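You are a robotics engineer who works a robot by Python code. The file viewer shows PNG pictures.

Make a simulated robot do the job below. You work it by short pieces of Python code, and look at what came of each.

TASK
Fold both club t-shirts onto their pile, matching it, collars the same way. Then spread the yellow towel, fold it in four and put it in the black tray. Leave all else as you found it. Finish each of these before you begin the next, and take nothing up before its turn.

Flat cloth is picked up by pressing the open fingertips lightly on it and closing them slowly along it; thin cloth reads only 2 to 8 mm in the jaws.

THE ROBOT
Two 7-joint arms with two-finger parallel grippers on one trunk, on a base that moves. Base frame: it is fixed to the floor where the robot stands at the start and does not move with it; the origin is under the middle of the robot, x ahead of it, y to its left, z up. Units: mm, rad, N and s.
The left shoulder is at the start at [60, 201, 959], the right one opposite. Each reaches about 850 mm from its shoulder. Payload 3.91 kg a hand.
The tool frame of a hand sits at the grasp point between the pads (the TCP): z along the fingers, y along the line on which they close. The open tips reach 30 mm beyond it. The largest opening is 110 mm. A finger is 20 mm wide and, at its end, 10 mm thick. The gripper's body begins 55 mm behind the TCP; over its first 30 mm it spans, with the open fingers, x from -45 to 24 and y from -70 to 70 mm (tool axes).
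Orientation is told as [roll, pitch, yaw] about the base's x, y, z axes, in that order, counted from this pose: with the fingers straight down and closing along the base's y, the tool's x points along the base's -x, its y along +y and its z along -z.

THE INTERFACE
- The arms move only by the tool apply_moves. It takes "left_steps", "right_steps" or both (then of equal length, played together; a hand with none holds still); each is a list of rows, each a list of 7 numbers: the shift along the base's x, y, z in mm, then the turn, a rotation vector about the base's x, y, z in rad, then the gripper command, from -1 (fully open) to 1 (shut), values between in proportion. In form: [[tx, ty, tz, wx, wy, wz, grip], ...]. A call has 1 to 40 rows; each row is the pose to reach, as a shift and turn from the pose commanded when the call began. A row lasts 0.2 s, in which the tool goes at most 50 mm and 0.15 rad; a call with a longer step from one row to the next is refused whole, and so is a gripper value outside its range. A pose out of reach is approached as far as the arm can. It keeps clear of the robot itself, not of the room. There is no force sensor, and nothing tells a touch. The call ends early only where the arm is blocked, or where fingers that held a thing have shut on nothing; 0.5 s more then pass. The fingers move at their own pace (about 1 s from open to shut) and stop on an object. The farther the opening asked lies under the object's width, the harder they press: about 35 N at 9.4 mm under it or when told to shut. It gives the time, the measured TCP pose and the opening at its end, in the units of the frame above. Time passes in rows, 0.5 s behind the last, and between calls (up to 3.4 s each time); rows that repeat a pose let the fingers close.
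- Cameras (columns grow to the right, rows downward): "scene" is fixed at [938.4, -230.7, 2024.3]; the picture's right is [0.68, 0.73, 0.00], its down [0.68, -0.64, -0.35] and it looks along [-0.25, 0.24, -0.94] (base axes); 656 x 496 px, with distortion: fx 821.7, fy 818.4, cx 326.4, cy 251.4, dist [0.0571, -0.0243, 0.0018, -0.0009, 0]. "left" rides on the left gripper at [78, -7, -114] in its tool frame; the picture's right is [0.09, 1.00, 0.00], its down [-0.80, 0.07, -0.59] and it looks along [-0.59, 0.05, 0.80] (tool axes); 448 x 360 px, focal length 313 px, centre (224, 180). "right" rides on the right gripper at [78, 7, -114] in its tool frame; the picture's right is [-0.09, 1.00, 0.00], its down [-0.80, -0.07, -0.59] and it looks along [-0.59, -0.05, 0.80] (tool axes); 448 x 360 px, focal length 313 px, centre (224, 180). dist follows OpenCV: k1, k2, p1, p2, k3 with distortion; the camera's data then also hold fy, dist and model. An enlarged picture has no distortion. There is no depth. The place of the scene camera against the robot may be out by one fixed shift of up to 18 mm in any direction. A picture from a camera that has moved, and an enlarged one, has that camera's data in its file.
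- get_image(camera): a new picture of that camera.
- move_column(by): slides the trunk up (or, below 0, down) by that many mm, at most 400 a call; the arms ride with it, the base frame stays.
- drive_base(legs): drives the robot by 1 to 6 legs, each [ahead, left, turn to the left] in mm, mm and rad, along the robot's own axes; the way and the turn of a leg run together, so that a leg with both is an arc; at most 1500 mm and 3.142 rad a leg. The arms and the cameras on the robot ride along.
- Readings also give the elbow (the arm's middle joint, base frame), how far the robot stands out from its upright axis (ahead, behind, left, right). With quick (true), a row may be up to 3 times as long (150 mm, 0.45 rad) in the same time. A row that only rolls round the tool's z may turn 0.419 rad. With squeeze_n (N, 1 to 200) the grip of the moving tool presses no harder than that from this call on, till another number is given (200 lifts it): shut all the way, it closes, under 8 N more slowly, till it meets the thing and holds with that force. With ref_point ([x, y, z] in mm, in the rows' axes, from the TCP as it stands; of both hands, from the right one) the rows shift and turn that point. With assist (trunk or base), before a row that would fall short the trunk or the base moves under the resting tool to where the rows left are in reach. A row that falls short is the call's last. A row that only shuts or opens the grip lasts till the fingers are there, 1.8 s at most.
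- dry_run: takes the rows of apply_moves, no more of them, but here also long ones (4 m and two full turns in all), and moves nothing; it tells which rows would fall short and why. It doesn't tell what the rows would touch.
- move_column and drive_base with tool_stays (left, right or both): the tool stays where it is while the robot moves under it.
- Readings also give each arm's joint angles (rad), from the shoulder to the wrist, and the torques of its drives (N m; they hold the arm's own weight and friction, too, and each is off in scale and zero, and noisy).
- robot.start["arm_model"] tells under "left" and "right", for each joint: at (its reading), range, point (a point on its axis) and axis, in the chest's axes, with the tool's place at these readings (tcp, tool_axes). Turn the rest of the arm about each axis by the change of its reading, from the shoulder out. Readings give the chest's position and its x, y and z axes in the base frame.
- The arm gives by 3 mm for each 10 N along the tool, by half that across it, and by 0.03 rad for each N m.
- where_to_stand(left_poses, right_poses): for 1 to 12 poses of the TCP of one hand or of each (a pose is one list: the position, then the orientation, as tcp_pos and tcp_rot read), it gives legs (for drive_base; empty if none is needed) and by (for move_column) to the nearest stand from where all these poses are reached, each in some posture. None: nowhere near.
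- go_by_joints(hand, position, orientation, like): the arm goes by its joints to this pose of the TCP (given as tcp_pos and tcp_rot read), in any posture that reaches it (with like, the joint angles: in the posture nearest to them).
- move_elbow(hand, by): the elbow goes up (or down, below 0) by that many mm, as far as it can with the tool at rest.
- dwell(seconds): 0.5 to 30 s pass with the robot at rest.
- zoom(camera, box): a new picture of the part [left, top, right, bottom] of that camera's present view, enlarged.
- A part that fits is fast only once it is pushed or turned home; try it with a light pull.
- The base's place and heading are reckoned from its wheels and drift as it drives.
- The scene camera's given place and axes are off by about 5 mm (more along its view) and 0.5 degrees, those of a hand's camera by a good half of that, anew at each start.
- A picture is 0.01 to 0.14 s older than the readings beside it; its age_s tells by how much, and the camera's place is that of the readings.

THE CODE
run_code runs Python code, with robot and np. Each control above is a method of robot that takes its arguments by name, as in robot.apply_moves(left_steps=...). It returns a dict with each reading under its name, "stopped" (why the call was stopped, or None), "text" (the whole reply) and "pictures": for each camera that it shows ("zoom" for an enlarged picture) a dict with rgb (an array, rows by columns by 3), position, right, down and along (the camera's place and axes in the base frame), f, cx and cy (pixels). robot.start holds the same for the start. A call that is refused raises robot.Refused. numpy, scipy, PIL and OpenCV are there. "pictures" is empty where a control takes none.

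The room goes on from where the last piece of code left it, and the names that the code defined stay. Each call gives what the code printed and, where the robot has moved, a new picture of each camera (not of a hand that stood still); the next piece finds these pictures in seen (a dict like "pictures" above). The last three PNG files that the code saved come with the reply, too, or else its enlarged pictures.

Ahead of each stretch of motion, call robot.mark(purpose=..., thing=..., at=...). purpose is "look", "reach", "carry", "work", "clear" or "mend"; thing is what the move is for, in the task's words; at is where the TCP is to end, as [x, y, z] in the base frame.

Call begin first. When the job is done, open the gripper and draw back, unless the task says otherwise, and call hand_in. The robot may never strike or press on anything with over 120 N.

Request:
begin()

```text
The code runs in /workdir/runs/start0.
time_s: 0.0
left_tcp_pos: [492.3, 225.9, 1025.1]
left_tcp_rot: [0.0, 0.0, 0.0]
left_gripper_width: 110.0
left_joint angles: [-0.152, 0.389, 0.016, 1.339, -0.353, 1.478, 0.211]
left_joint torques: [-4.77, -10.9, 2.09, -6.93, 0.04, 0.05, 0.05]
left_elbow: [187.0, 291.0, 1260.0]
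right_tcp_pos: [361.9, -106.8, 962.1]
right_tcp_rot: [0.0, 0.0, 0.0]
right_gripper_width: 110.0
right_joint angles: [-0.367, 0.229, 0.145, 1.904, -0.361, 1.21, 0.672]
right_joint torques: [-3.02, -6.11, 1.3, -5.3, 0.2, 0.1, -0.07]
right_elbow: [131.0, -289.0, 1278.0]
trunk travel left (down, up): [-403.0, 187.0]
robot x, y, heading: [-1.7, 2.9, 0.002]
stands out: [540.0, 290.0, 360.0, 360.0]
chest position: [1.6, 0.2, 958.9]
chest axes: [[1.0, 0.0, -0.0016], [0.0, 1.0, -0.0002], [0.0016, 0.0002, 1.0]]
at 0 s; pictures: scene, right, left
```

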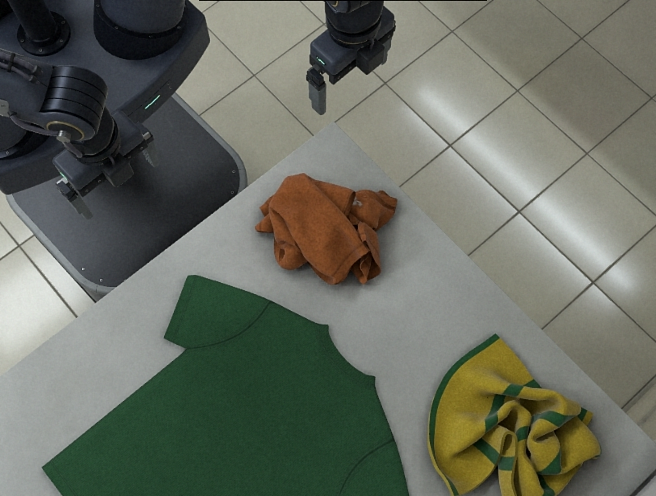

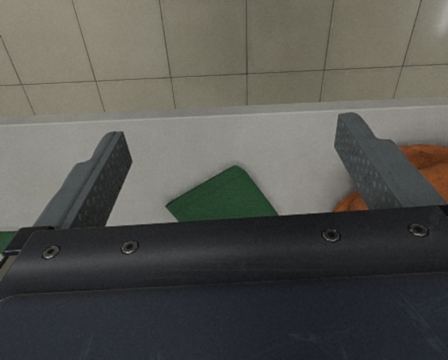

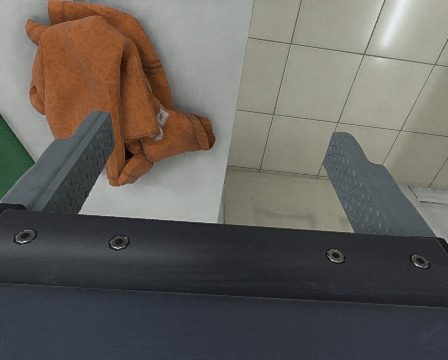

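```python
import numpy as np, cv2
from PIL import Image
print(robot.start.keys())
for k,v in robot.start.items():
    if k not in('pictures','text'): print(k, v)
for k,p in robot.start['pictures'].items():
    print(k,{a:b for a,b in p.items() if a!='rgb'})
p=robot.get_image(camera='scene')
print(p.keys())
im=p['pictures']['scene']['rgb']
Image.fromarray(im).resize((1312,992),Image.LANCZOS).save('s.png')
```

```text
dict_keys(['stopped', 'text', 'time_s', 'left_tcp_pos', 'left_tcp_rot', 'left_gripper_width', 'left_joint angles', 'left_joint torques', 'left_elbow', 'right_tcp_pos', 'right_tcp_rot', 'right_gripper_width', 'right_joint angles', 'right_joint torques', 'right_elbow', 'trunk travel left (down, up)', 'robot x, y, heading', 'stands out', 'chest position', 'chest axes', 'pictures', 'arm_model'])
stopped None
time_s 0.0
left_tcp_pos [492.3, 225.9, 1025.1]
left_tcp_rot [0.0, 0.0, 0.0]
left_gripper_width 110.0
left_joint angles [-0.152, 0.389, 0.016, 1.339, -0.353, 1.478, 0.211]
left_joint torques [-4.77, -10.9, 2.09, -6.93, 0.04, 0.05, 0.05]
left_elbow [187.0, 291.0, 1260.0]
right_tcp_pos [361.9, -106.8, 962.1]
right_tcp_rot [0.0, 0.0, 0.0]
right_gripper_width 110.0
right_joint angles [-0.367, 0.229, 0.145, 1.904, -0.361, 1.21, 0.672]
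right_joint torques [-3.02, -6.11, 1.3, -5.3, 0.2, 0.1, -0.07]
right_elbow [131.0, -289.0, 1278.0]
trunk travel left (down, up) [-403.0, 187.0]
robot x, y, heading [-1.7, 2.9, 0.002]
stands out [540.0, 290.0, 360.0, 360.0]
chest position [1.6, 0.2, 958.9]
chest axes [[1.0, 0.0, -0.0016], [0.0, 1.0, -0.0002], [0.0016, 0.0002, 1.0]]
arm_model {'left': {'at': [-0.15149, 0.38851, 0.01571, 1.33954, -0.35256, 1.47899, 0.21049], 'range': [[-2.25147, 2.25147], [-1.46608, 2.05949], [-2.56563, 2.56563], [0.03491, 2.6529], [-2.86234, 2.86234], [-2.00713, 2.00713], [-3.00197, 3.00197]], 'point': [[58.7, 146.1, -150.8], [58.4, 201.2, 0.4], [96.3, 227.9, 90.6], [184.5, 290.3, 301.0], [281.8, 269.5, 292.1], [488.4, 225.4, 273.2], [488.6, 225.5, 203.2]], 'axis': [[-0.0015, 0.3427, 0.9394], [0.1514, 0.9287, -0.3386], [-0.3731, -0.2635, -0.8896], [0.1658, 0.9245, -0.3433], [-0.9741, 0.2078, 0.0893], [0.2087, 0.978, 0.0007], [-0.0025, -0.0001, 1.0]], 'slides': [False, False, False, False, False, False, False], 'tcp': [489.0, 225.5, 68.2], 'tool_axes': [[-1.0, -0.0003, -0.0025], [-0.0003, 1.0, 0.0002], [0.0025, 0.0001, -1.0]]}, 'right': {'at': [-0.36582, 0.22829, 0.14416, 1.90433, -0.36111, 1.20951, 0.6716], 'range': [[-2.25147, 2.25147], [-1.46608, 2.05949], [-2.56563, 2.56563], [0.03491, 2.6529], [-2.86234, 2.86234], [-2.00713, 2.00713], [-3.00197, 3.00197]], 'point': [[58.7, -146.4, -150.9], [58.4, -201.6, 0.3], [79.7, -227.8, 95.9], [129.3, -288.8, 319.0], [202.5, -230.7, 284.0], [358.1, -107.2, 209.6], [358.4, -107.1, 139.6]], 'axis': [[0.0015, 0.3431, -0.9393], [-0.3582, 0.8772, 0.3198], [0.2097, -0.2582, 0.9431], [-0.4853, 0.8099, 0.3296], [0.7334, 0.5823, -0.3508], [-0.6222, 0.7829, -0.0013], [0.0031, 0.0007, -1.0]], 'slides': [False, False, False, False, False, False, False], 'tcp':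 [358.8, -107.0, 4.6], 'tool_axes': [[-1.0, 0.0001, -0.0031], [0.0001, 1.0, 0.0007], [0.0031, 0.0007, -1.0]]}}
scene {'position': array([ 938.4, -230.7, 2024.3]), 'right': array([0.683 , 0.7305, 0.    ]), 'down': array([ 0.6848, -0.6403, -0.3481]), 'along': array([-0.2542,  0.2377, -0.9375]), 'f': 821.7, 'cx': 326.4, 'cy': 251.4, 'fy': 818.4, 'dist': array([ 0.0571, -0.0243,  0.0018, -0.0009,  0.    ]), 'model': 'radial', 'age_s': 0.044}
right {'position': array([ 284.7,  -99.7, 1076.5]), 'right': array([8.870e-02, 9.961e-01, 1.000e-04]), 'down': array([ 0.8009, -0.0714,  0.5945]), 'along': array([ 0.5922, -0.0526, -0.8041]), 'f': 312.8, 'cx': 224.0, 'cy': 180.0, 'age_s': 0.038}
left {'position': array([ 414.4,  218.6, 1138. ]), 'right': array([-8.750e-02,  9.962e-01, -4.000e-04]), 'down': array([0.8013, 0.0707, 0.5941]), 'along': array([ 0.5918,  0.0517, -0.8045]), 'f': 312.8, 'cx': 224.0, 'cy': 180.0, 'age_s': 0.032}
dict_keys(['stopped', 'text', 'taken', 'pictures'])
at 0 s; pictures: s.png
```

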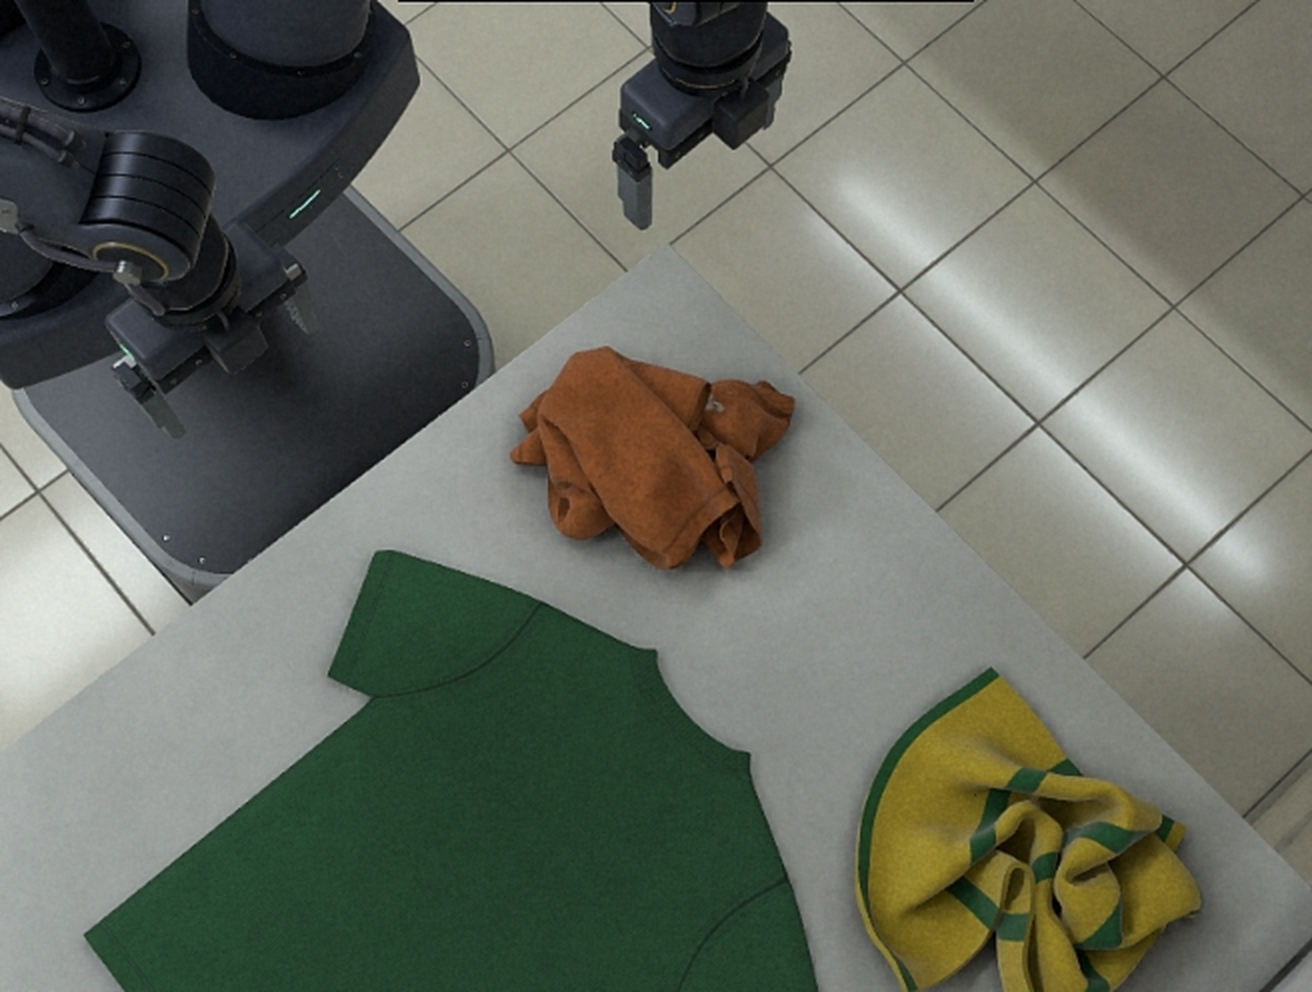

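```python
open('/workdir/h.py','w').write('''
import numpy as np, cv2
from PIL import Image, ImageDraw
from scipy.spatial.transform import Rotation as Rot
def Kd(p):
    K=np.array([[p['f'],0,p['cx']],[0,p.get('fy',p['f']),p['cy']],[0,0,1.]])
    d=np.array(p['dist'],float) if 'dist' in p and p['dist'] is not None else np.zeros(5)
    return K,d
def Rc(p): return np.array([p['right'],p['down'],p['along']],float)
def ray(p,u,v):
    K,d=Kd(p)
    x=cv2.undistortPoints(np.array([[[u,v]]],float),K,d)[0,0]
    r=Rc(p).T@np.array([x[0],x[1],1.]); return np.array(p['position'],float),r/np.linalg.norm(r)
def bp(p,u,v,z):
    o,r=ray(p,u,v); return o+r*(z-o[2])/r[2]
def proj(p,P):
    P=np.atleast_2d(np.array(P,float)); K,d=Kd(p)
    c=(P-np.array(p['position']))@Rc(p).T
    zz=np.where(c[:,2]>1,c[:,2],np.nan)
    x=c[:,0]/zz;y=c[:,1]/zz;r2=x*x+y*y
    k=1+d[0]*r2+d[1]*r2*r2+d[4]*r2**3
    xd=x*k+2*d[2]*x*y+d[3]*(r2+2*x*x); yd=y*k+d[2]*(r2+2*y*y)+2*d[3]*x*y
    bad=r2>1.2
    out=np.stack([K[0,0]*xd+K[0,2],K[1,1]*yd+K[1,2]],1); out[bad]=np.nan
    return out
def tri(*obs):
    A=np.zeros((3,3));b=np.zeros(3);rs=[]
    for p,u,v in obs:
        o,r=ray(p,u,v);M=np.eye(3)-np.outer(r,r);A+=M;b+=M@o;rs.append((o,M))
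    X=np.linalg.solve(A,b)
    return X,[float(np.linalg.norm(M@(X-o))) for o,M in rs]
def ortho(p,z,xr,yr,s=1.0,grid=100,name=None,marks=()):
    # picture: up=+x, left=+y
    W=int((yr[1]-yr[0])*s);H=int((xr[1]-xr[0])*s)
    yy=yr[1]-(np.arange(W)+.5)/s; xx=xr[1]-(np.arange(H)+.5)/s
    X,Y=np.meshgrid(xx,yy,indexing='ij')
    uv=proj(p,np.stack([X.ravel(),Y.ravel(),np.full(X.size,z)],1)); uv=np.nan_to_num(uv,nan=-50).astype(np.float32)
    im=cv2.remap(np.ascontiguousarray(p['rgb']),uv[:,0].reshape(H,W),uv[:,1].reshape(H,W),cv2.INTER_CUBIC)
    if name: 
        Image.fromarray(gridon(im,xr,yr,s,grid,marks)).save(name)
    return im
def gridon(im,xr,yr,s,grid=100,marks=()):
    im=im.copy();ov=im.copy();H,W=im.shape[:2]
    if grid:
        for x in np.arange(np.ceil(xr[0]/grid)*grid,xr[1]+1,grid):
            r=int((xr[1]-x)*s);cv2.line(ov,(0,r),(W,r),(0,255,255),1)
        for y in np.arange(np.ceil(yr[0]/grid)*grid,yr[1]+1,grid):
            c=int((yr[1]-y)*s);cv2.line(ov,(c,0),(c,H),(0,255,255),1)
        im=cv2.addWeighted(im,.75,ov,.25,0)
        for x in np.arange(np.ceil(xr[0]/grid)*grid,xr[1]+1,grid):
            r=int((xr[1]-x)*s);cv2.putText(im,str(int(x)),(2,r-2),0,.42,(255,0,255),1,cv2.LINE_AA)
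        for y in np.arange(np.ceil(yr[0]/grid)*grid,yr[1]+1,grid):
            c=int((yr[1]-y)*s);cv2.putText(im,str(int(y)),(c+2,12),0,.42,(255,0,255),1,cv2.LINE_AA)
    for m in marks:
        cv2.drawMarker(im,(int((yr[1]-m[1])*s),int((xr[1]-m[0])*s)),(255,0,0),cv2.MARKER_CROSS,12,1)
    return im
R0=np.diag([-1.,1,-1])
def Rtool(rpy): return Rot.from_euler('xyz',rpy).as_matrix()@R0
def rpy_of(R): return Rot.from_matrix(R@R0.T).as_euler('xyz')
def up(im,name,k=2,rot=False):
    if rot: im=im[::-1,::-1]
    Image.fromarray(np.ascontiguousarray(im)).resize((int(im.shape[1]*k),int(im.shape[0]*k)),Image.LANCZOS).save(name)
''')
exec(open('/workdir/h.py').read())
S0=robot.start['pictures']
print(tri((S0['scene'],385/2,549/2),(S0['right'],238,165)))
print(tri((S0['scene'],328/2,676/2),(S0['right'],165,206)))
print(tri((S0['scene'],794/2,400/2),(S0['left'],215,135)))
up(S0['left']['rgb'],'l.png');up(S0['right']['rgb'],'r.png')
ortho(S0['scene'],750,(300,1400),(-800,500),0.8,name='o.png');
```

```text
(array([483.70024809, -99.74482982, 779.80547544]), [1.6055174337970297, 1.6055174337970128])
(array([ 534.98023349, -196.43034518,  782.13094334]), [0.6302108116723919, 0.6302108116724284])
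(array([611.60820409, 228.45328077, 776.64295793]), [5.188790121061753, 5.188790121061746])
at 0 s; pictures: l.png, r.png, o.png
```

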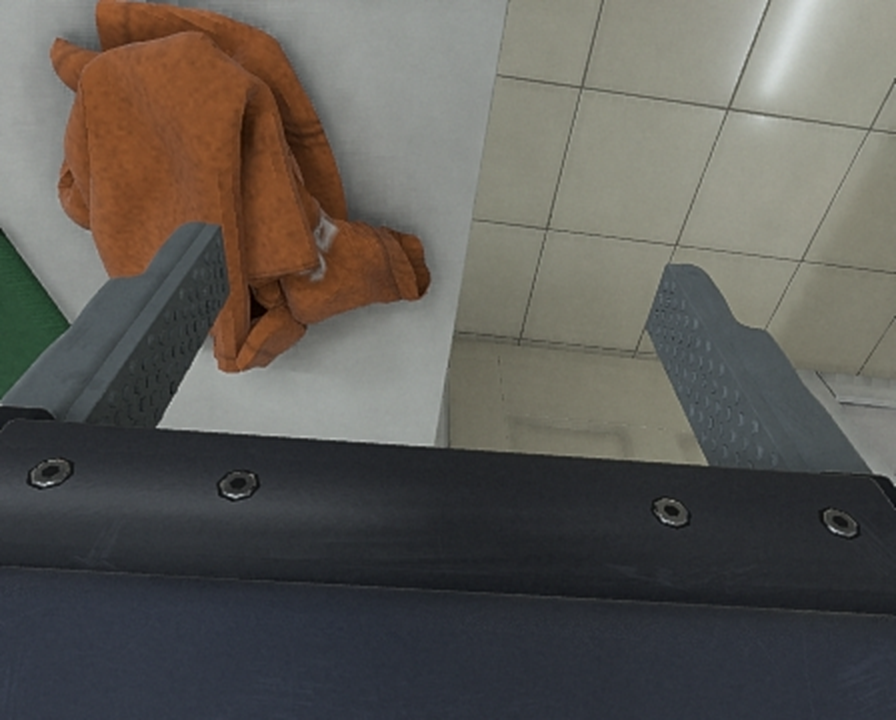

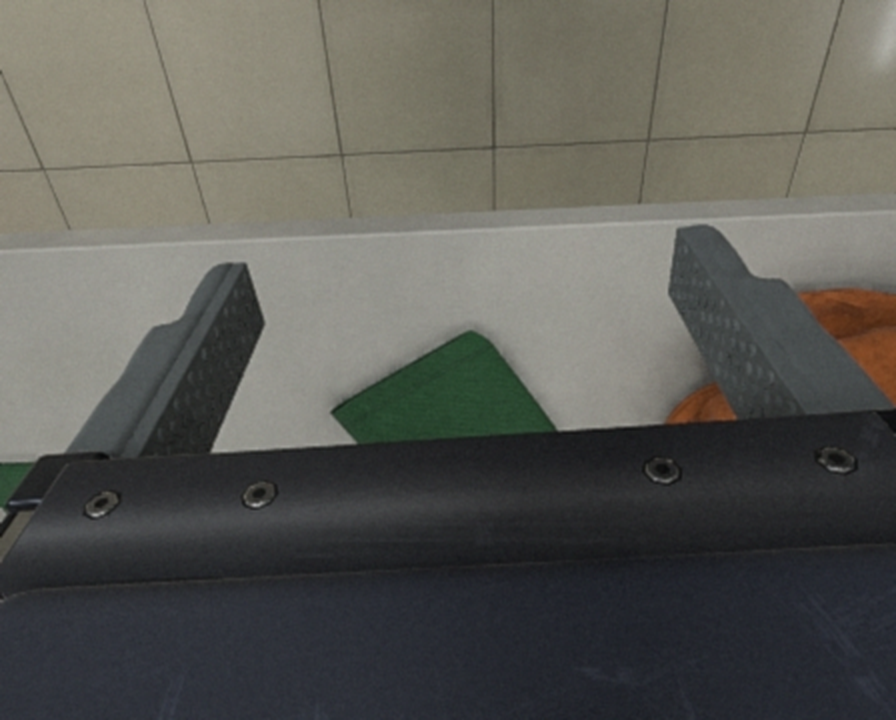

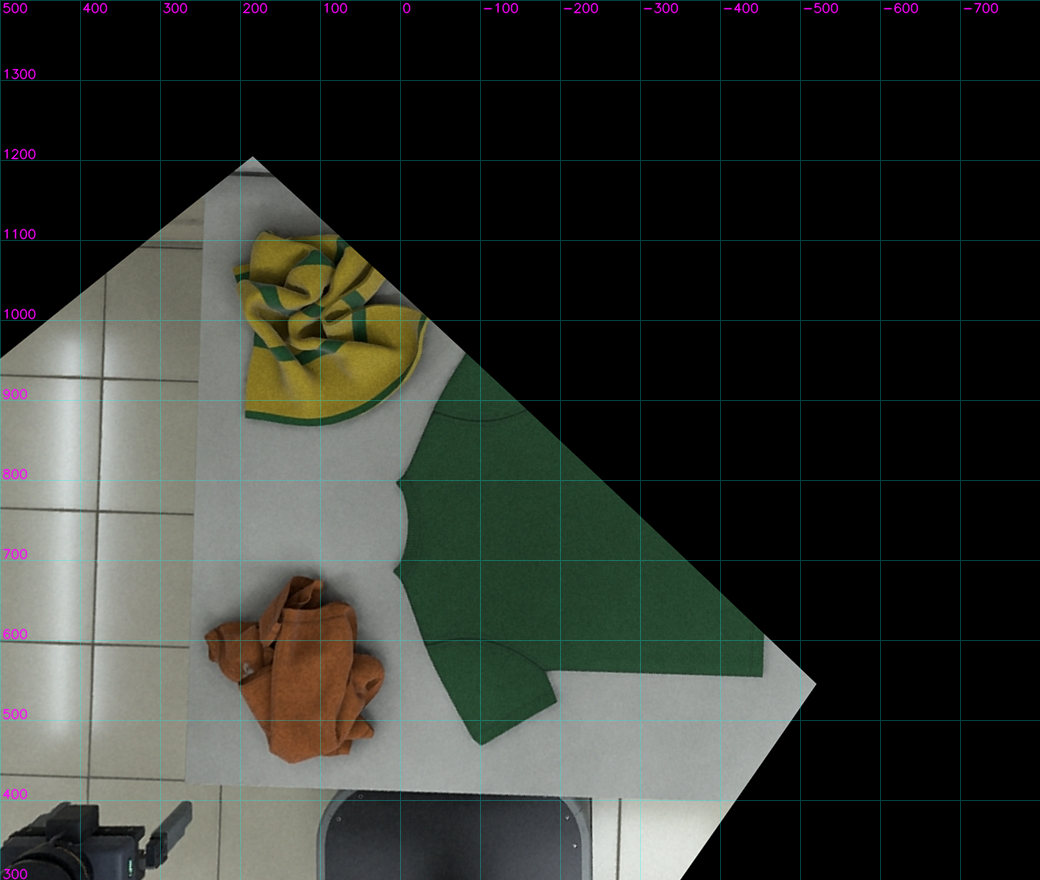

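```python
open('/workdir/m.py','w').write('''
from scipy.spatial.transform import Slerp
CMD={}; GR={'left':-1.,'right':-1.}; LAST={}
def sync(r,hands=('left','right')):
    for h in hands: CMD[h]=(np.array(r[h+'_tcp_pos'],float),Rtool(r[h+'_tcp_rot']))
def gw(w): return 1-2*w/110.
def show(r):
    LAST.update({k:v for k,v in r.items() if k not in('pictures','text')})
    print('t',r.get('time_s'),'stopped:',r.get('stopped'))
    for h in('left','right'):
        if h+'_tcp_pos' in r: print(h,r[h+'_tcp_pos'],r[h+'_tcp_rot'],'w',r[h+'_gripper_width'],'q',r[h+'_joint angles'],'elb',r[h+'_elbow'])
    print('base',r.get('robot x, y, heading'),'chest',r.get('chest position'))
def asR(o):
    o=np.array(o,float); return o if o.shape==(3,3) else Rtool(o)
def plan(L=None,R=None,v=45.,w=0.13,ns=None):
    # L,R: lists of (pos|None, rpy|R|None, grip|None); equal length if both. returns absolute rows
    W={h:x for h,x in(('left',L),('right',R)) if x is not None}
    n=len(next(iter(W.values()))); cur={h:(CMD[h][0].copy(),CMD[h][1].copy(),GR[h]) for h in W}
    out={h:[] for h in W}
    for i in range(n):
        tg={};k=1
        vi=v[i] if hasattr(v,'__len__') else v
        for h in W:
            p,o,g=W[h][i] if W[h][i] is not None else (None,None,None)
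            p=cur[h][0] if p is None else np.array(p,float); o=cur[h][1] if o is None else asR(o); g=cur[h][2] if g is None else g
            tg[h]=(p,o,g)
            k=max(k,int(np.ceil(np.linalg.norm(p-cur[h][0])/vi-1e-6)),int(np.ceil(Rot.from_matrix(o@cur[h][1].T).magnitude()/w-1e-6)))
        if ns is not None and ns[i]: k=max(k,ns[i])
        for h in W:
            rv=Rot.from_matrix(tg[h][1]@cur[h][1].T).as_rotvec()
            for j in range(1,k+1):
                t=j/k
                out[h].append((cur[h][0]+t*(tg[h][0]-cur[h][0]),Rot.from_rotvec(rv*t).as_matrix()@cur[h][1],cur[h][2]+t*(tg[h][2]-cur[h][2])))
        cur=tg
    return out
def rel(h,rows):
    p0,R_=CMD[h]
    return [[*map(float,p-p0),*map(float,Rot.from_matrix(o@R_.T).as_rotvec()),float(np.clip(g,-1,1))] for p,o,g in rows]
def dry(out):
    n=len(next(iter(out.values())))
    idx=list(range(n)) if n<=40 else sorted(set(np.linspace(0,n-1,40).round().astype(int)))
    r=robot.dry_run(**{h+'_steps':rel(h,[out[h][i] for i in idx]) for h in out}); print('DRY',n,'rows:',r['text']); return r
def run(out,quiet=False,**kw):
    n=len(next(iter(out.values())))
    for a in range(0,n,40):
        ch={h:out[h][a:a+40] for h in out}
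        r=robot.apply_moves(**{h+'_steps':rel(h,ch[h]) for h in ch},**kw)
        for h in ch: CMD[h]=(ch[h][-1][0].copy(),ch[h][-1][1].copy()); GR[h]=ch[h][-1][2]
        if r.get('stopped'):
            print(r['text']); sync(r,list(ch)); break
    if not quiet or r.get('stopped'): show(r)
    else: LAST.update({k:v for k,v in r.items() if k not in('pictures','text')})
    return r
def go(L=None,R=None,v=45.,w=0.13,ns=None,**kw): return run(plan(L,R,v,w,ns),**kw)
def pic(c): return robot.get_image(camera=c)['pictures'][c]
def zoom(c,box): return robot.zoom(camera=c,box=box)['pictures']['zoom']
''')
exec(open('/workdir/m.py').read())
sync(robot.start)
pl=plan(R=[((400,-330,1240),(0,-0.35,-0.95),None)])
dry(pl)
```

```text
DRY 8 rows: every row is in reach
at 0 s; pictures: scene
```

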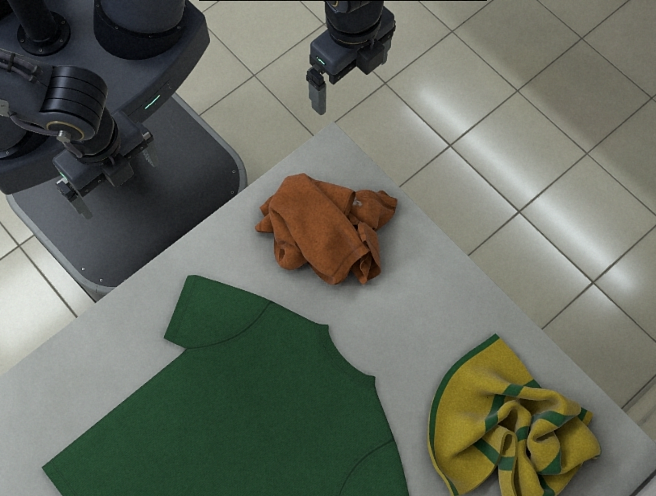

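```python
robot.mark(purpose='look',thing='pile of club t-shirts and black tray',at=[400,-330,1240])
r=run(pl)
A1=pic('right'); up(A1['rgb'],'r.png',2,True)
ortho(A1,780,(200,1600),(-1700,100),0.6,name='o.png');
```

```text
t 2.6 stopped: None
left [491.9, 225.7, 1025.5] [0.0, 0.002, 0.0] w 110.0 q [-0.152, 0.387, 0.016, 1.339, -0.353, 1.48, 0.209] elb [186.0, 291.0, 1260.0]
right [399.3, -330.1, 1240.2] [-0.002, -0.351, -0.948] w 110.0 q [-0.291, 0.087, 0.024, 1.042, -0.716, 1.904, 0.946] elb [88.0, -309.0, 1278.0]
base [-1.7, 2.9, 0.002] chest [1.5, -0.1, 958.9]
at 3 s; pictures: scene, right, r.png, o.png
```

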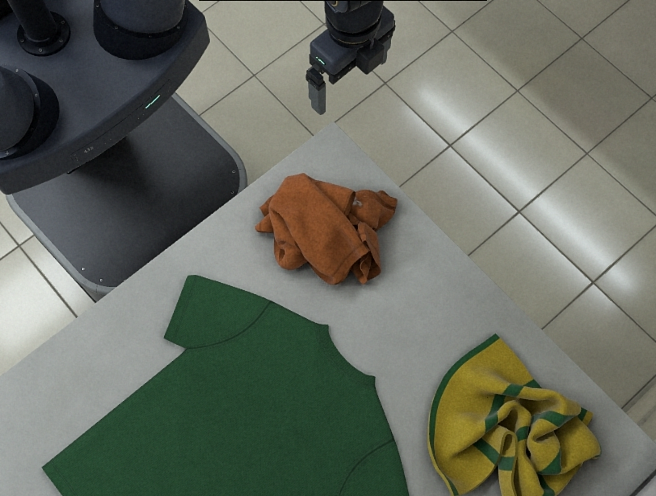

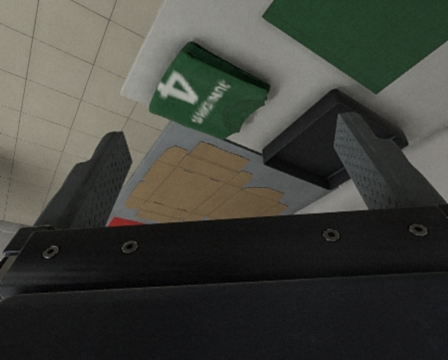

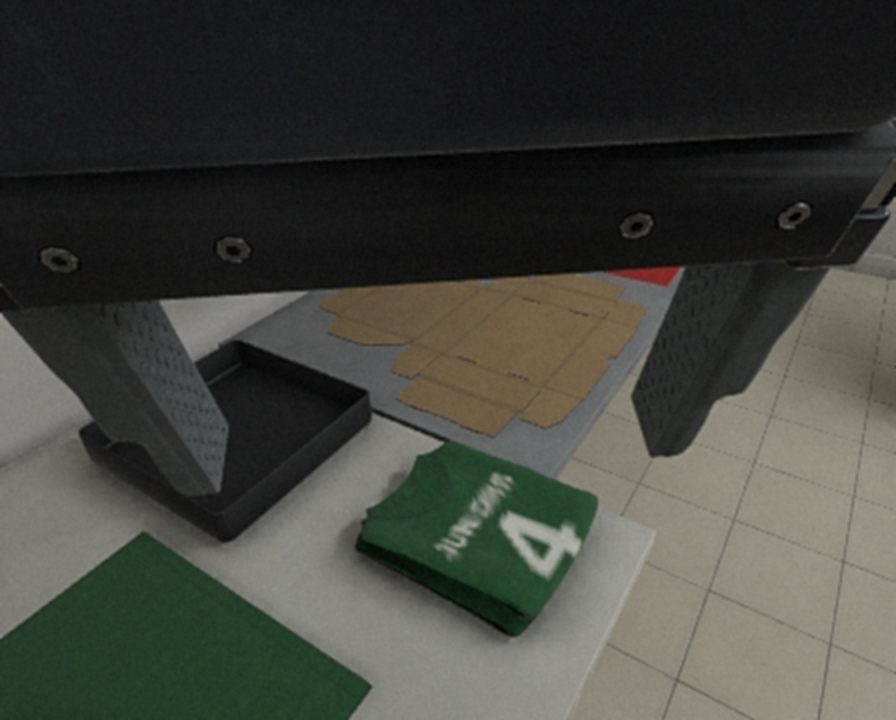

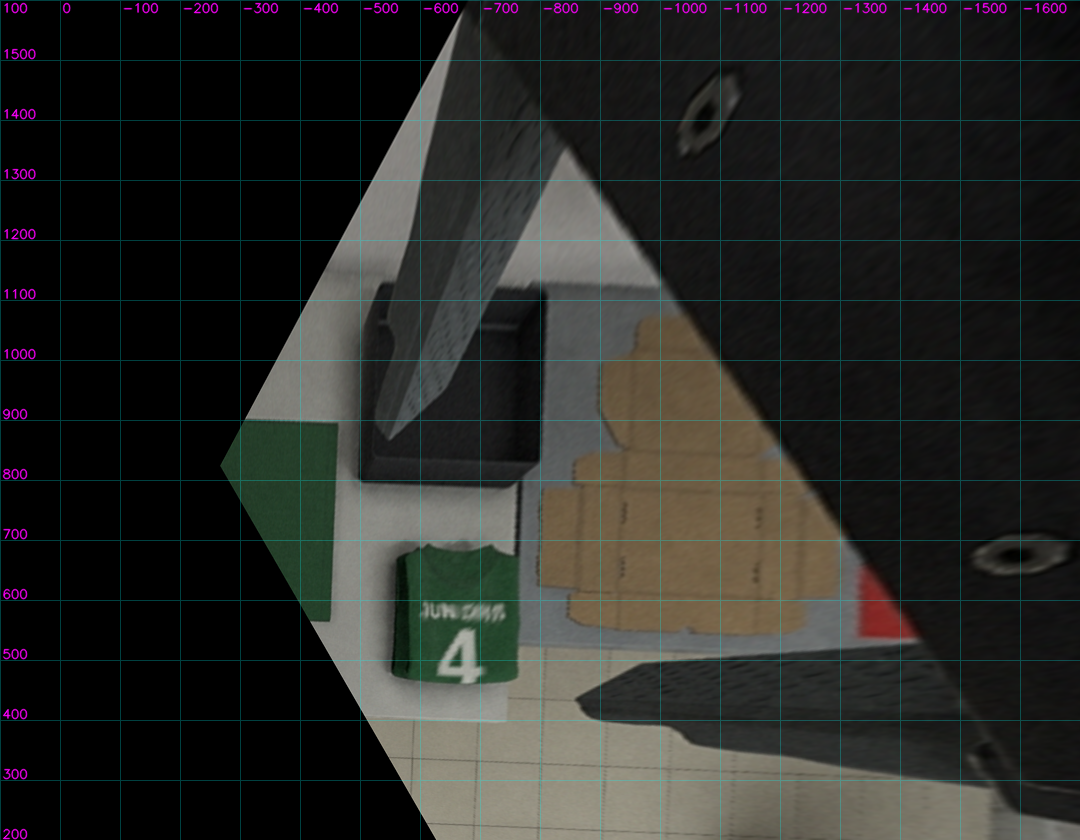

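```python
Zp=zoom('right',[140,30,290,150]); print(Zp['rgb'].shape); up(Zp['rgb'],'z1.png',2,True)
Zo=zoom('scene',[245,160,410,295]); print(Zo['rgb'].shape); up(Zo['rgb'],'z2.png',1.6)
Zl=zoom('left',[15,0,235,200]); up(Zl['rgb'],'z3.png',2,True)
```

```text
(360, 448, 3)
(502, 656, 3)
at 3 s; pictures: z1.png, z2.png, z3.png
```

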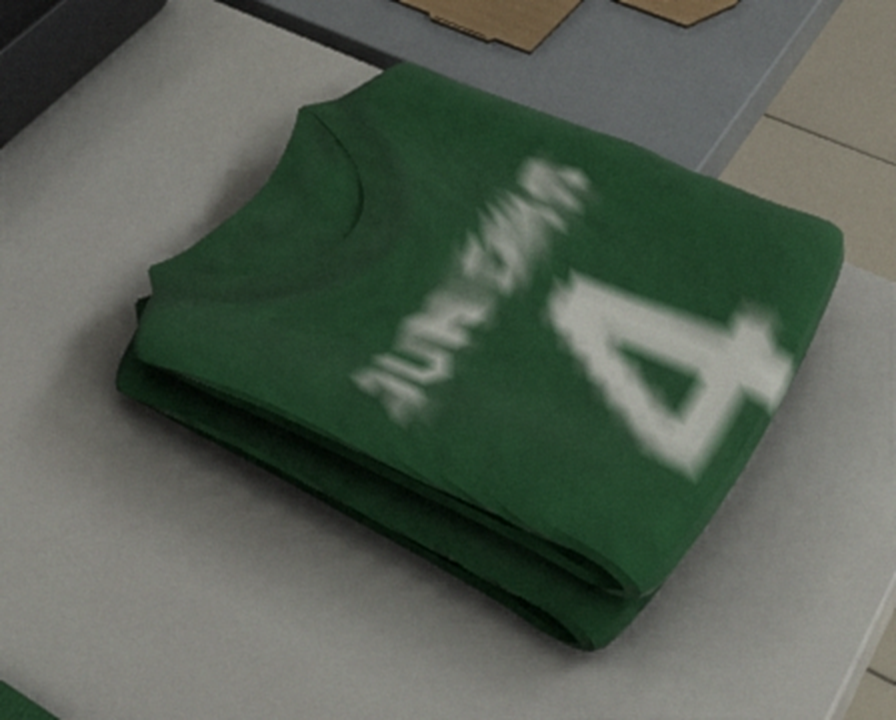

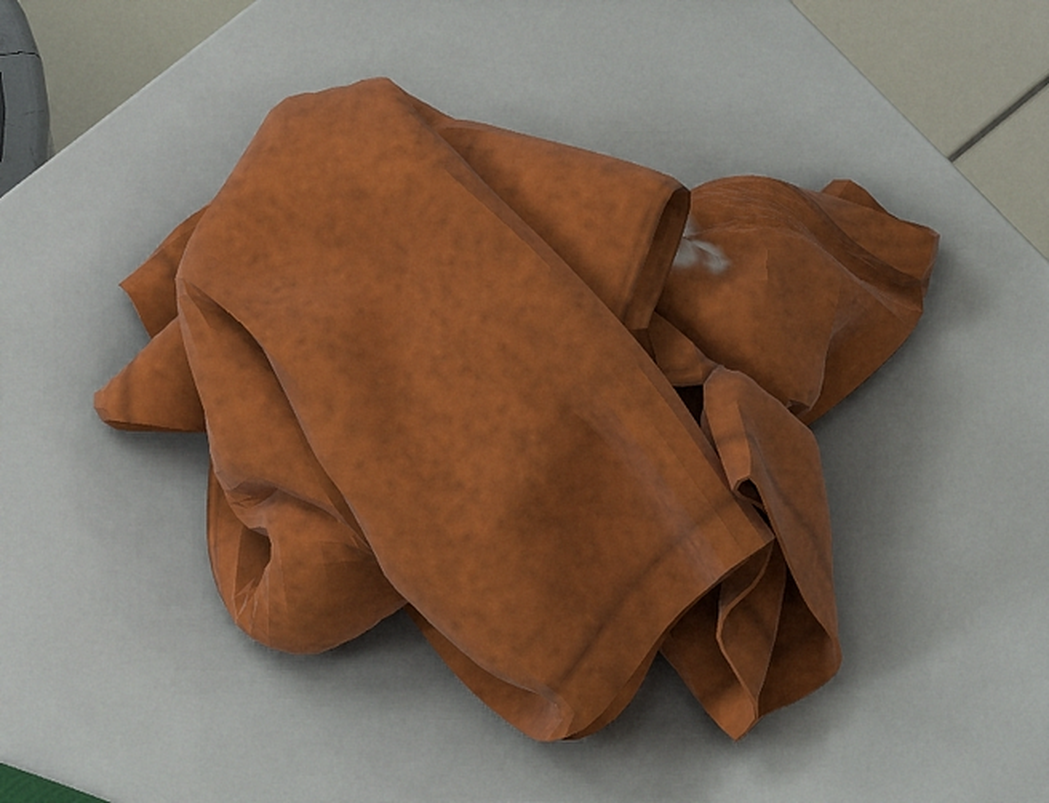

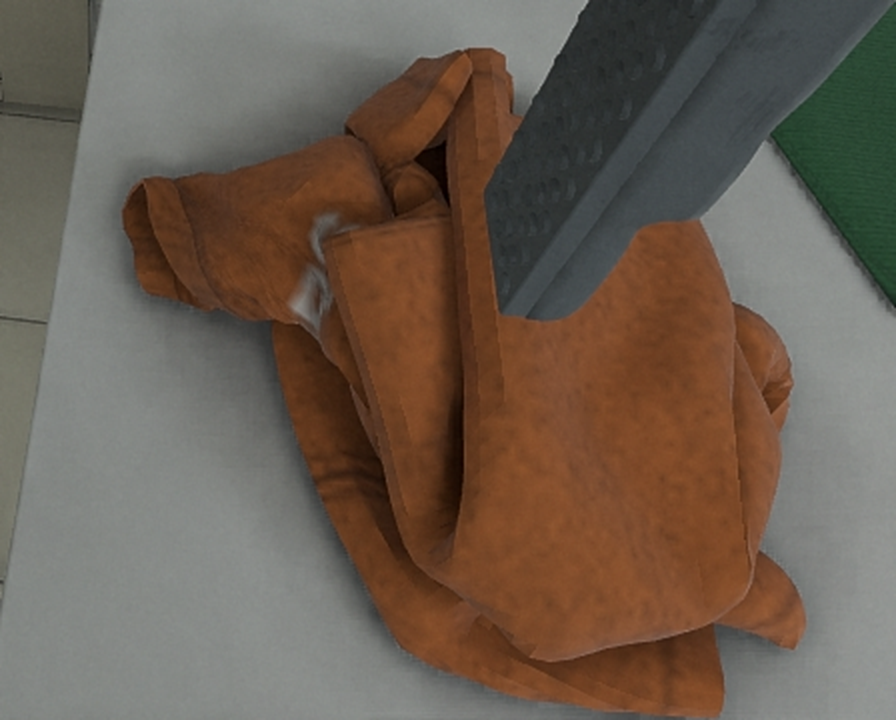

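```python
Sc=pic('scene')
for z in (700,750,800):
    print(z,[bp(Sc,u,v,z).round() .tolist() for u,v in [(210,38),(130,112),(8,180),(42,32),(140,25)]])
for z in (150,250,350): print('base',z,[bp(Sc,u,v,z).round().tolist() for u,v in [(246,178),(105,295),(175,95),(8,200)]])
print('table',[bp(Sc,u,v,780).round().tolist() for u,v in [(335,122),(0,374),(656,436),(656,478),(640,495)]])
print('table R',[bp(A1,448-u/2,360-v/2,780).round().tolist() for u,v in [(655,532),(565,718),(440,440),(372,412)]])
print('hem R',[bp(A1,448-u/2,360-v/2,782).round().tolist() for u,v in [(145,532),(372,686)]])
print('shirt',[bp(Sc,u/2,v/2,782).round().tolist() for u,v in [(85,935),(372,697),(328,676),(385,549),(542,603),(657,650),(750,753),(787,880)]])
def zp(u,v,z): return bp(Zp,448-u/2,360-v/2,z).round().tolist()
print('pile bottom',zp(117,385,783),zp(595,650,783))
for z in (810,820,830): print('pile top',z,zp(135,352,z),zp(645,595,z),zp(842,232,z),zp(400,62,z),'collar',zp(152,266,z),zp(302,108,z))
ortho(Zp,820,(400,720),(-800,-480),2.5,grid=50,name='o.png');
Zs=zoom('scene',[0,0,260,200]); up(Zs['rgb'],'z2.png',1.4)
print(LAST['stands out'])
```

```text
700 [[112.0, 240.0, 700.0], [135.0, 30.0, 700.0], [98.0, -212.0, 700.0], [-112.0, 16.0, 700.0], [-0.0, 161.0, 700.0]]
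750 [[143.0, 222.0, 750.0], [165.0, 20.0, 750.0], [130.0, -213.0, 750.0], [-73.0, 7.0, 750.0], [35.0, 147.0, 750.0]]
800 [[175.0, 204.0, 800.0], [196.0, 10.0, 800.0], [161.0, -214.0, 800.0], [-33.0, -2.0, 800.0], [71.0, 132.0, 800.0]]
base 150 [[148.0, 232.0, 150.0], [152.0, -215.0, 150.0], [-159.0, 255.0, 150.0], [-206.0, -236.0, 150.0]]
base 250 [[190.0, 207.0, 250.0], [194.0, -216.0, 250.0], [-100.0, 229.0, 250.0], [-145.0, -236.0, 250.0]]
base 350 [[232.0, 183.0, 350.0], [236.0, -217.0, 350.0], [-42.0, 203.0, 350.0], [-84.0, -236.0, 350.0]]
table [[437.0, 258.0, 780.0], [408.0, -412.0, 780.0], [1146.0, 241.0, 780.0], [1184.0, 194.0, 780.0], [1183.0, 159.0, 780.0]]
table R [[399.0, -743.0, 780.0], [409.0, -509.0, 780.0], [685.0, -760.0, 780.0], [800.0, -764.0, 780.0]]
hem R [[892.0, -463.0, 782.0], [565.0, -449.0, 782.0]]
shirt [[565.0, -447.0, 782.0], [571.0, -183.0, 782.0], [535.0, -197.0, 782.0], [485.0, -98.0, 782.0], [604.0, -37.0, 782.0], [694.0, 3.0, 782.0], [801.0, -1.0, 782.0], [888.0, -47.0, 782.0]]
pile bottom [671.0, -561.0, 783.0] [476.0, -553.0, 783.0]
pile top 810 [657.0, -559.0, 810.0] [464.0, -561.0, 810.0] [463.0, -733.0, 810.0] [655.0, -736.0, 810.0] collar [677.0, -595.0, 810.0] [675.0, -693.0, 810.0]
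pile top 820 [651.0, -553.0, 820.0] [462.0, -554.0, 820.0] [461.0, -723.0, 820.0] [649.0, -726.0, 820.0] collar [670.0, -588.0, 820.0] [669.0, -684.0, 820.0]
pile top 830 [645.0, -547.0, 830.0] [459.0, -548.0, 830.0] [459.0, -714.0, 830.0] [643.0, -716.0, 830.0] collar [663.0, -580.0, 830.0] [662.0, -675.0, 830.0]
[540.0, 290.0, 360.0, 380.0]
at 3 s; pictures: o.png, z2.png
```

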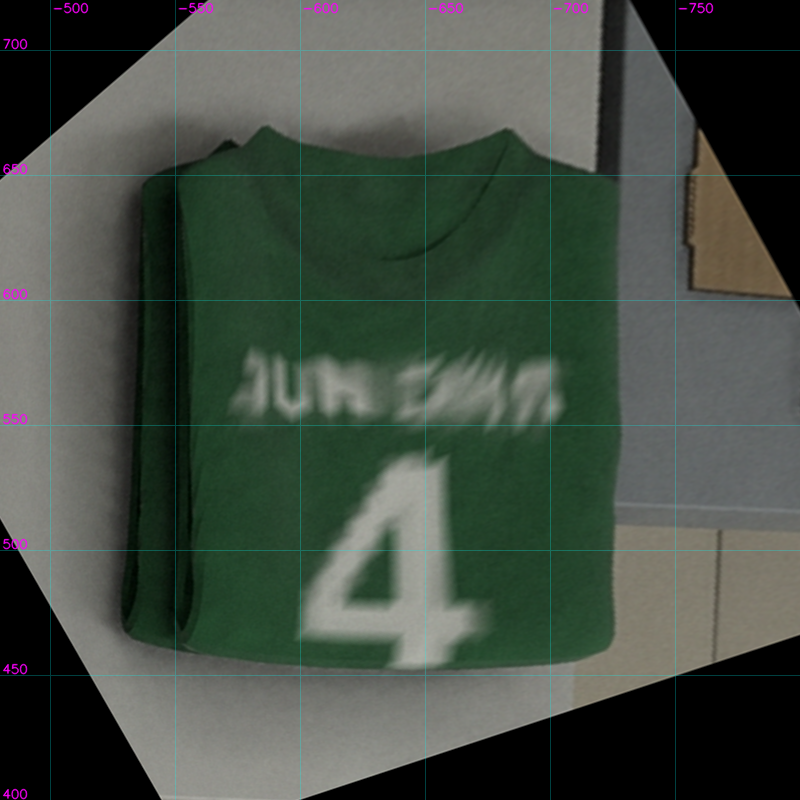

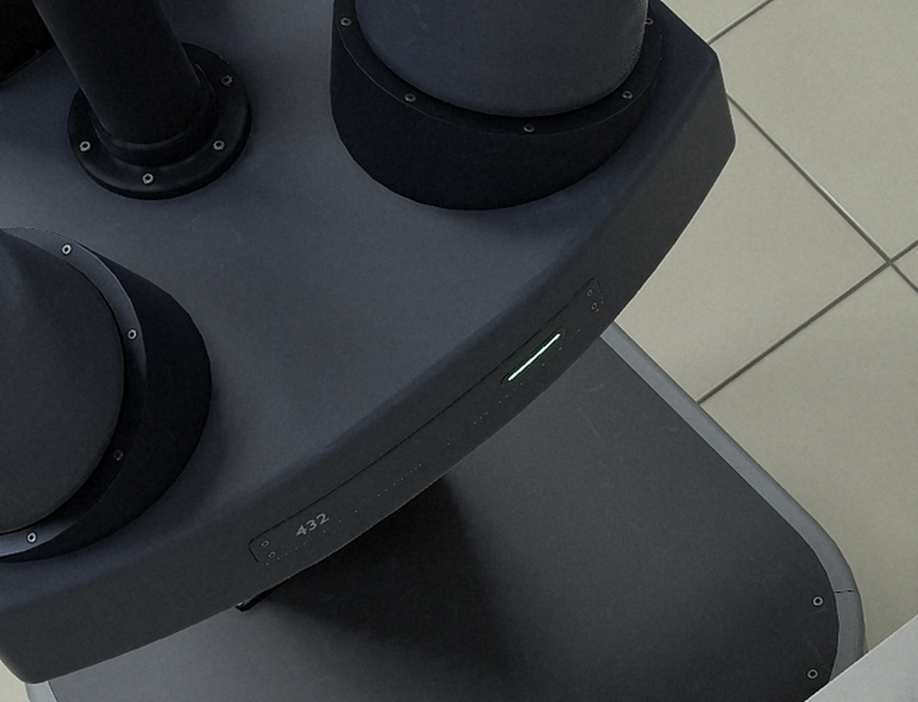

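```python
robot.mark(purpose='reach',thing='green club t-shirt',at=[505,-115,810])
r=robot.move_column(by=160); show(r); sync(r)
Sc2=pic('scene'); A2=pic('right')
Zs2=zoom('scene',[0,0,260,200]); up(Zs2['rgb'],'z2.png',1.4)
up(A2['rgb'],'r.png',2,True)
```

```text
t 5.1 stopped: None
left [492.7, 226.1, 1183.9] [0.0, 0.003, 0.0] w 110.0 q [-0.154, 0.389, 0.01, 1.34, -0.351, 1.478, 0.208] elb [187.0, 290.0, 1419.0]
right [400.2, -329.6, 1399.9] [-0.002, -0.349, -0.948] w 110.0 q [-0.286, 0.089, 0.031, 1.04, -0.716, 1.906, 0.948] elb [89.0, -309.0, 1438.0]
base [-1.7, 2.9, 0.002] chest [1.8, -0.2, 1118.4]
at 5 s; pictures: scene, right, left, z2.png, r.png
```

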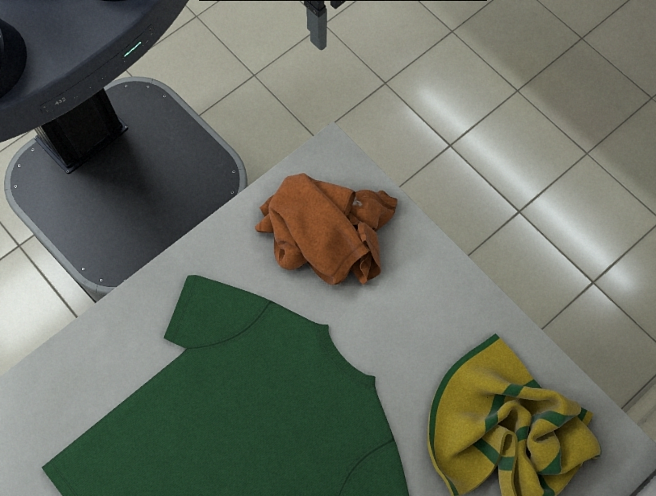

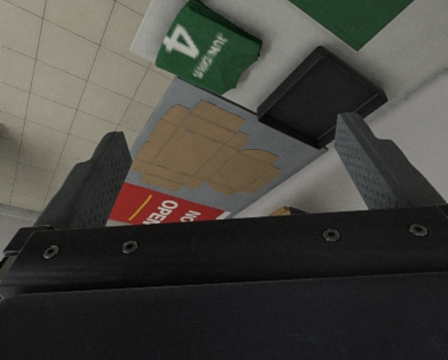

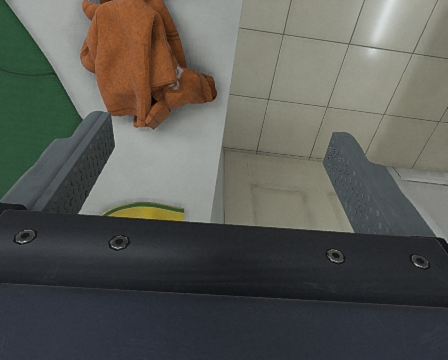

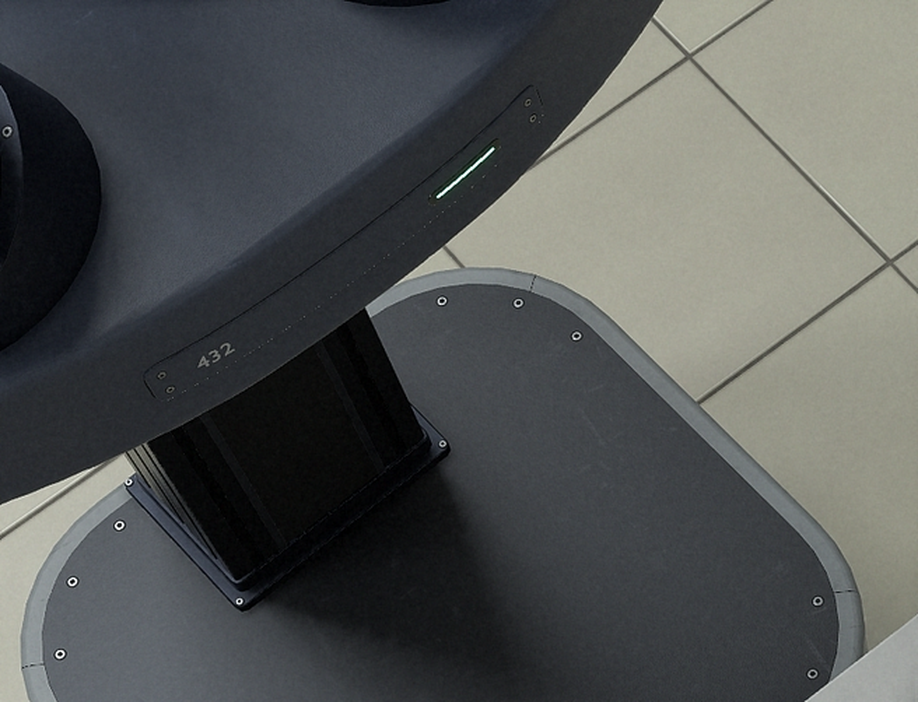

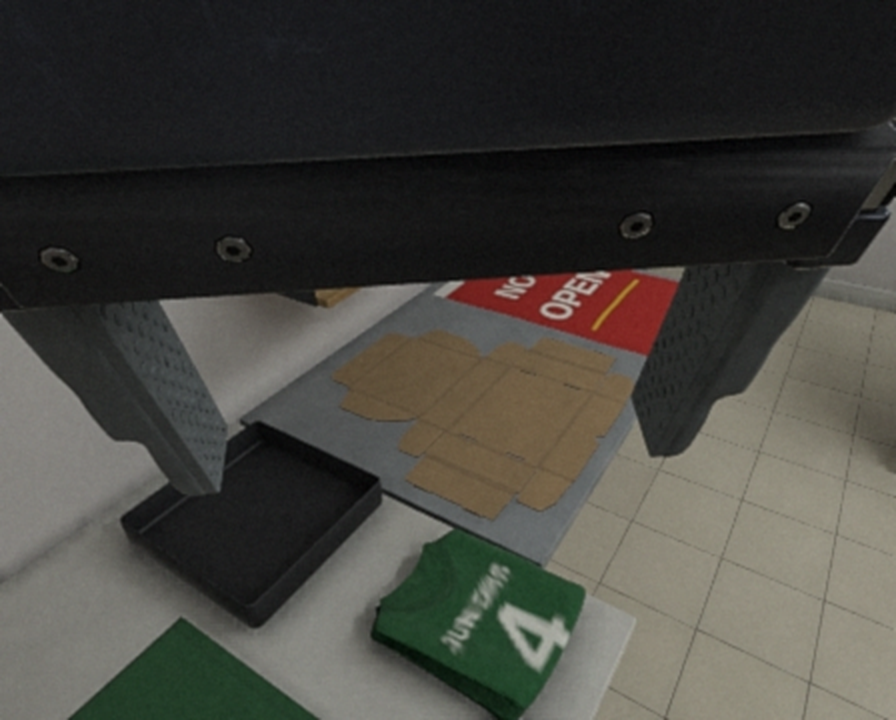

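```python
Zs2b=dict(Zs2); Zs2b['position']=Zs2['position']-np.array([0,0,159.5])
for a,b in [((264,543),(162,375)),((272,554),(170,389)),((589,293),(528,102)),((594,306),(533,118))]:
    print(tri((Zs,a[0]/1.4,a[1]/1.4),(Zs2b,b[0]/1.4,b[1]/1.4)))
for z in (200,300): print('col',z,[bp(Zs2,u/1.4,v/1.4,z).round().tolist() for u,v in [(240,601),(442,443),(128,482),(60,654),(517,302),(817,601)]])
Zp2=zoom('right',[140,0,290,120]); up(Zp2['rgb'],'z1.png',2,True)
Zt=zoom('right',[245,35,395,155]); up(Zt['rgb'],'z2.png',2,True)
```

```text
(array([ 171.13720335, -102.15991639,  756.68452288]), [0.4820394707697834, 0.48203947076976517])
(array([ 173.67170739, -102.47558188,  748.53324926]), [0.11724304240385156, 0.11724304240386393])
(array([174.48132704, 101.91180961, 763.54187732]), [0.5784858503985421, 0.5784858503986368])
(array([176.07575958, 101.31688869, 753.73574498]), [0.3515230913423615, 0.3515230913424627])
col 200 [[-141.0, -86.0, 200.0], [-143.0, 95.0, 200.0], [-271.0, -88.0, 200.0], [-194.0, -202.0, 200.0], [-197.0, 207.0, 200.0], [134.0, 209.0, 200.0]]
col 300 [[-82.0, -94.0, 300.0], [-84.0, 77.0, 300.0], [-204.0, -96.0, 300.0], [-132.0, -203.0, 300.0], [-135.0, 183.0, 300.0], [179.0, 185.0, 300.0]]
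at 5 s; pictures: z1.png, z2.png
```

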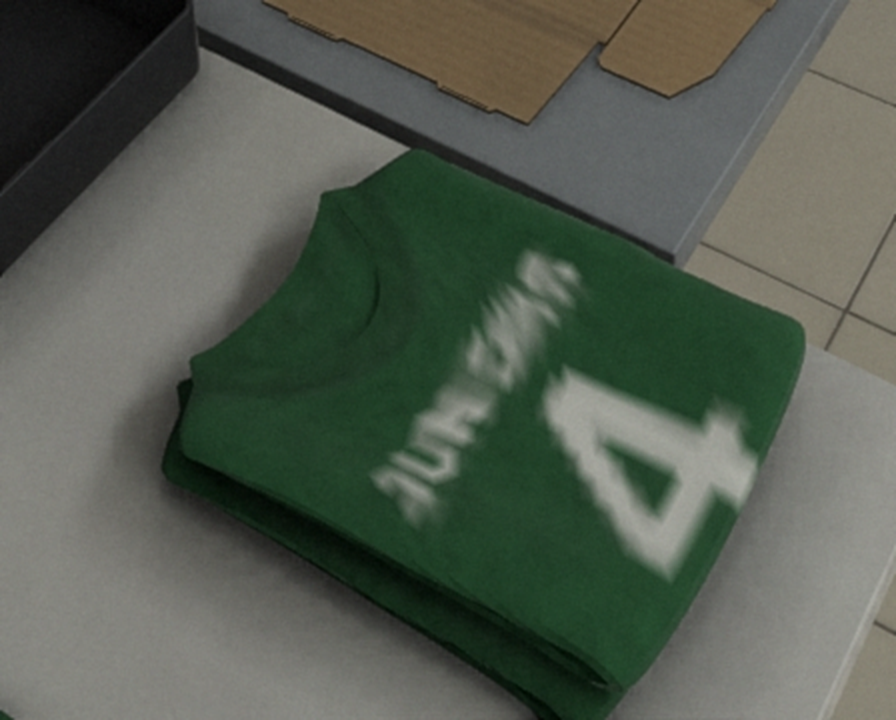

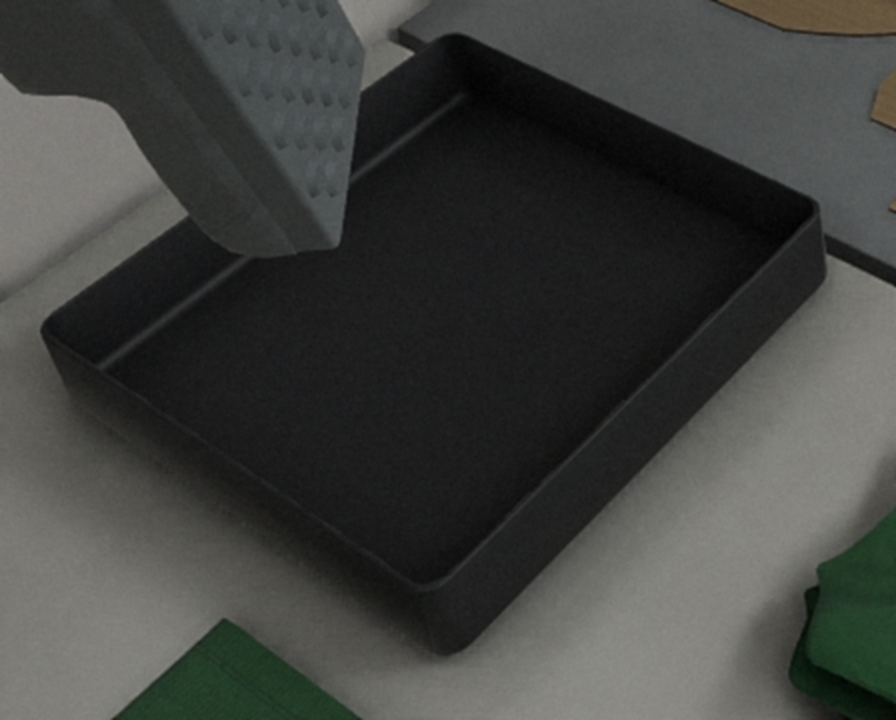

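```python
def f(p,u,v): return (p,448-u/2,360-v/2)
for n,a,b in [('neckL',(152,266),(191,360)),('neckR',(302,108),(323,193)),('4top',(574,272),(565,367)),('4left',(692,478),(668,578)),('lowneck',(138,299),(179,383)),('shR',(400,62),(415,150)),('shL',(137,355),(184,455))]:
    X,e=tri(f(Zp,*a),f(Zp2,*b)); print(n,X.round(1),np.round(e,1))
print('hem',tri(f(A1,145,532),f(Zt,224,619)))
print('tray bottom',bp(*f(Zt,447,658),780).round(),bp(*f(Zt,828,278),780).round())
for z in (825,835): print('tray rim',z,[bp(*f(Zt,u,v),z).round().tolist() for u,v in [(425,592),(824,203),(455,30),(37,327)]])
print(robot.where_to_stand(left_poses=[[500,-115,810,0,0,-1.57],[820,-125,815,0,0.5,-1.57]],right_poses=[[575,-425,810,0,0,1.57],[720,-430,815,0,0.5,1.57]])['text'])
```

```text
neckL [ 676.  -593.1  811.5] [0.5 0.5]
neckR [ 678.6 -697.1  805. ] [0.3 0.3]
4top [ 541.2 -667.2  810. ] [0.5 0.5]
4left [ 467.9 -604.   813.7] [0.2 0.2]
lowneck [ 685.7 -593.8  788.2] [0.3 0.3]
shR [ 650.4 -730.3  816.3] [0.7 0.7]
shL [ 648.9 -551.7  821.3] [0.2 0.2]
hem (array([ 906.4211082 , -468.08497981,  768.73897559]), [0.9136858284879336, 0.9136858284879263])
tray bottom [ 801. -498.  780.] [ 788. -749.  780.]
tray rim 825 [[801.0, -498.0, 825.0], [790.0, -756.0, 825.0], [1054.0, -767.0, 825.0], [1066.0, -509.0, 825.0]]
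tray rim 835 [[794.0, -494.0, 835.0], [783.0, -748.0, 835.0], [1043.0, -758.0, 835.0], [1055.0, -505.0, 835.0]]
legs: [[300.0, -450.0, 0.0]]
by: 0.0
at 5 s; pictures: scene
```

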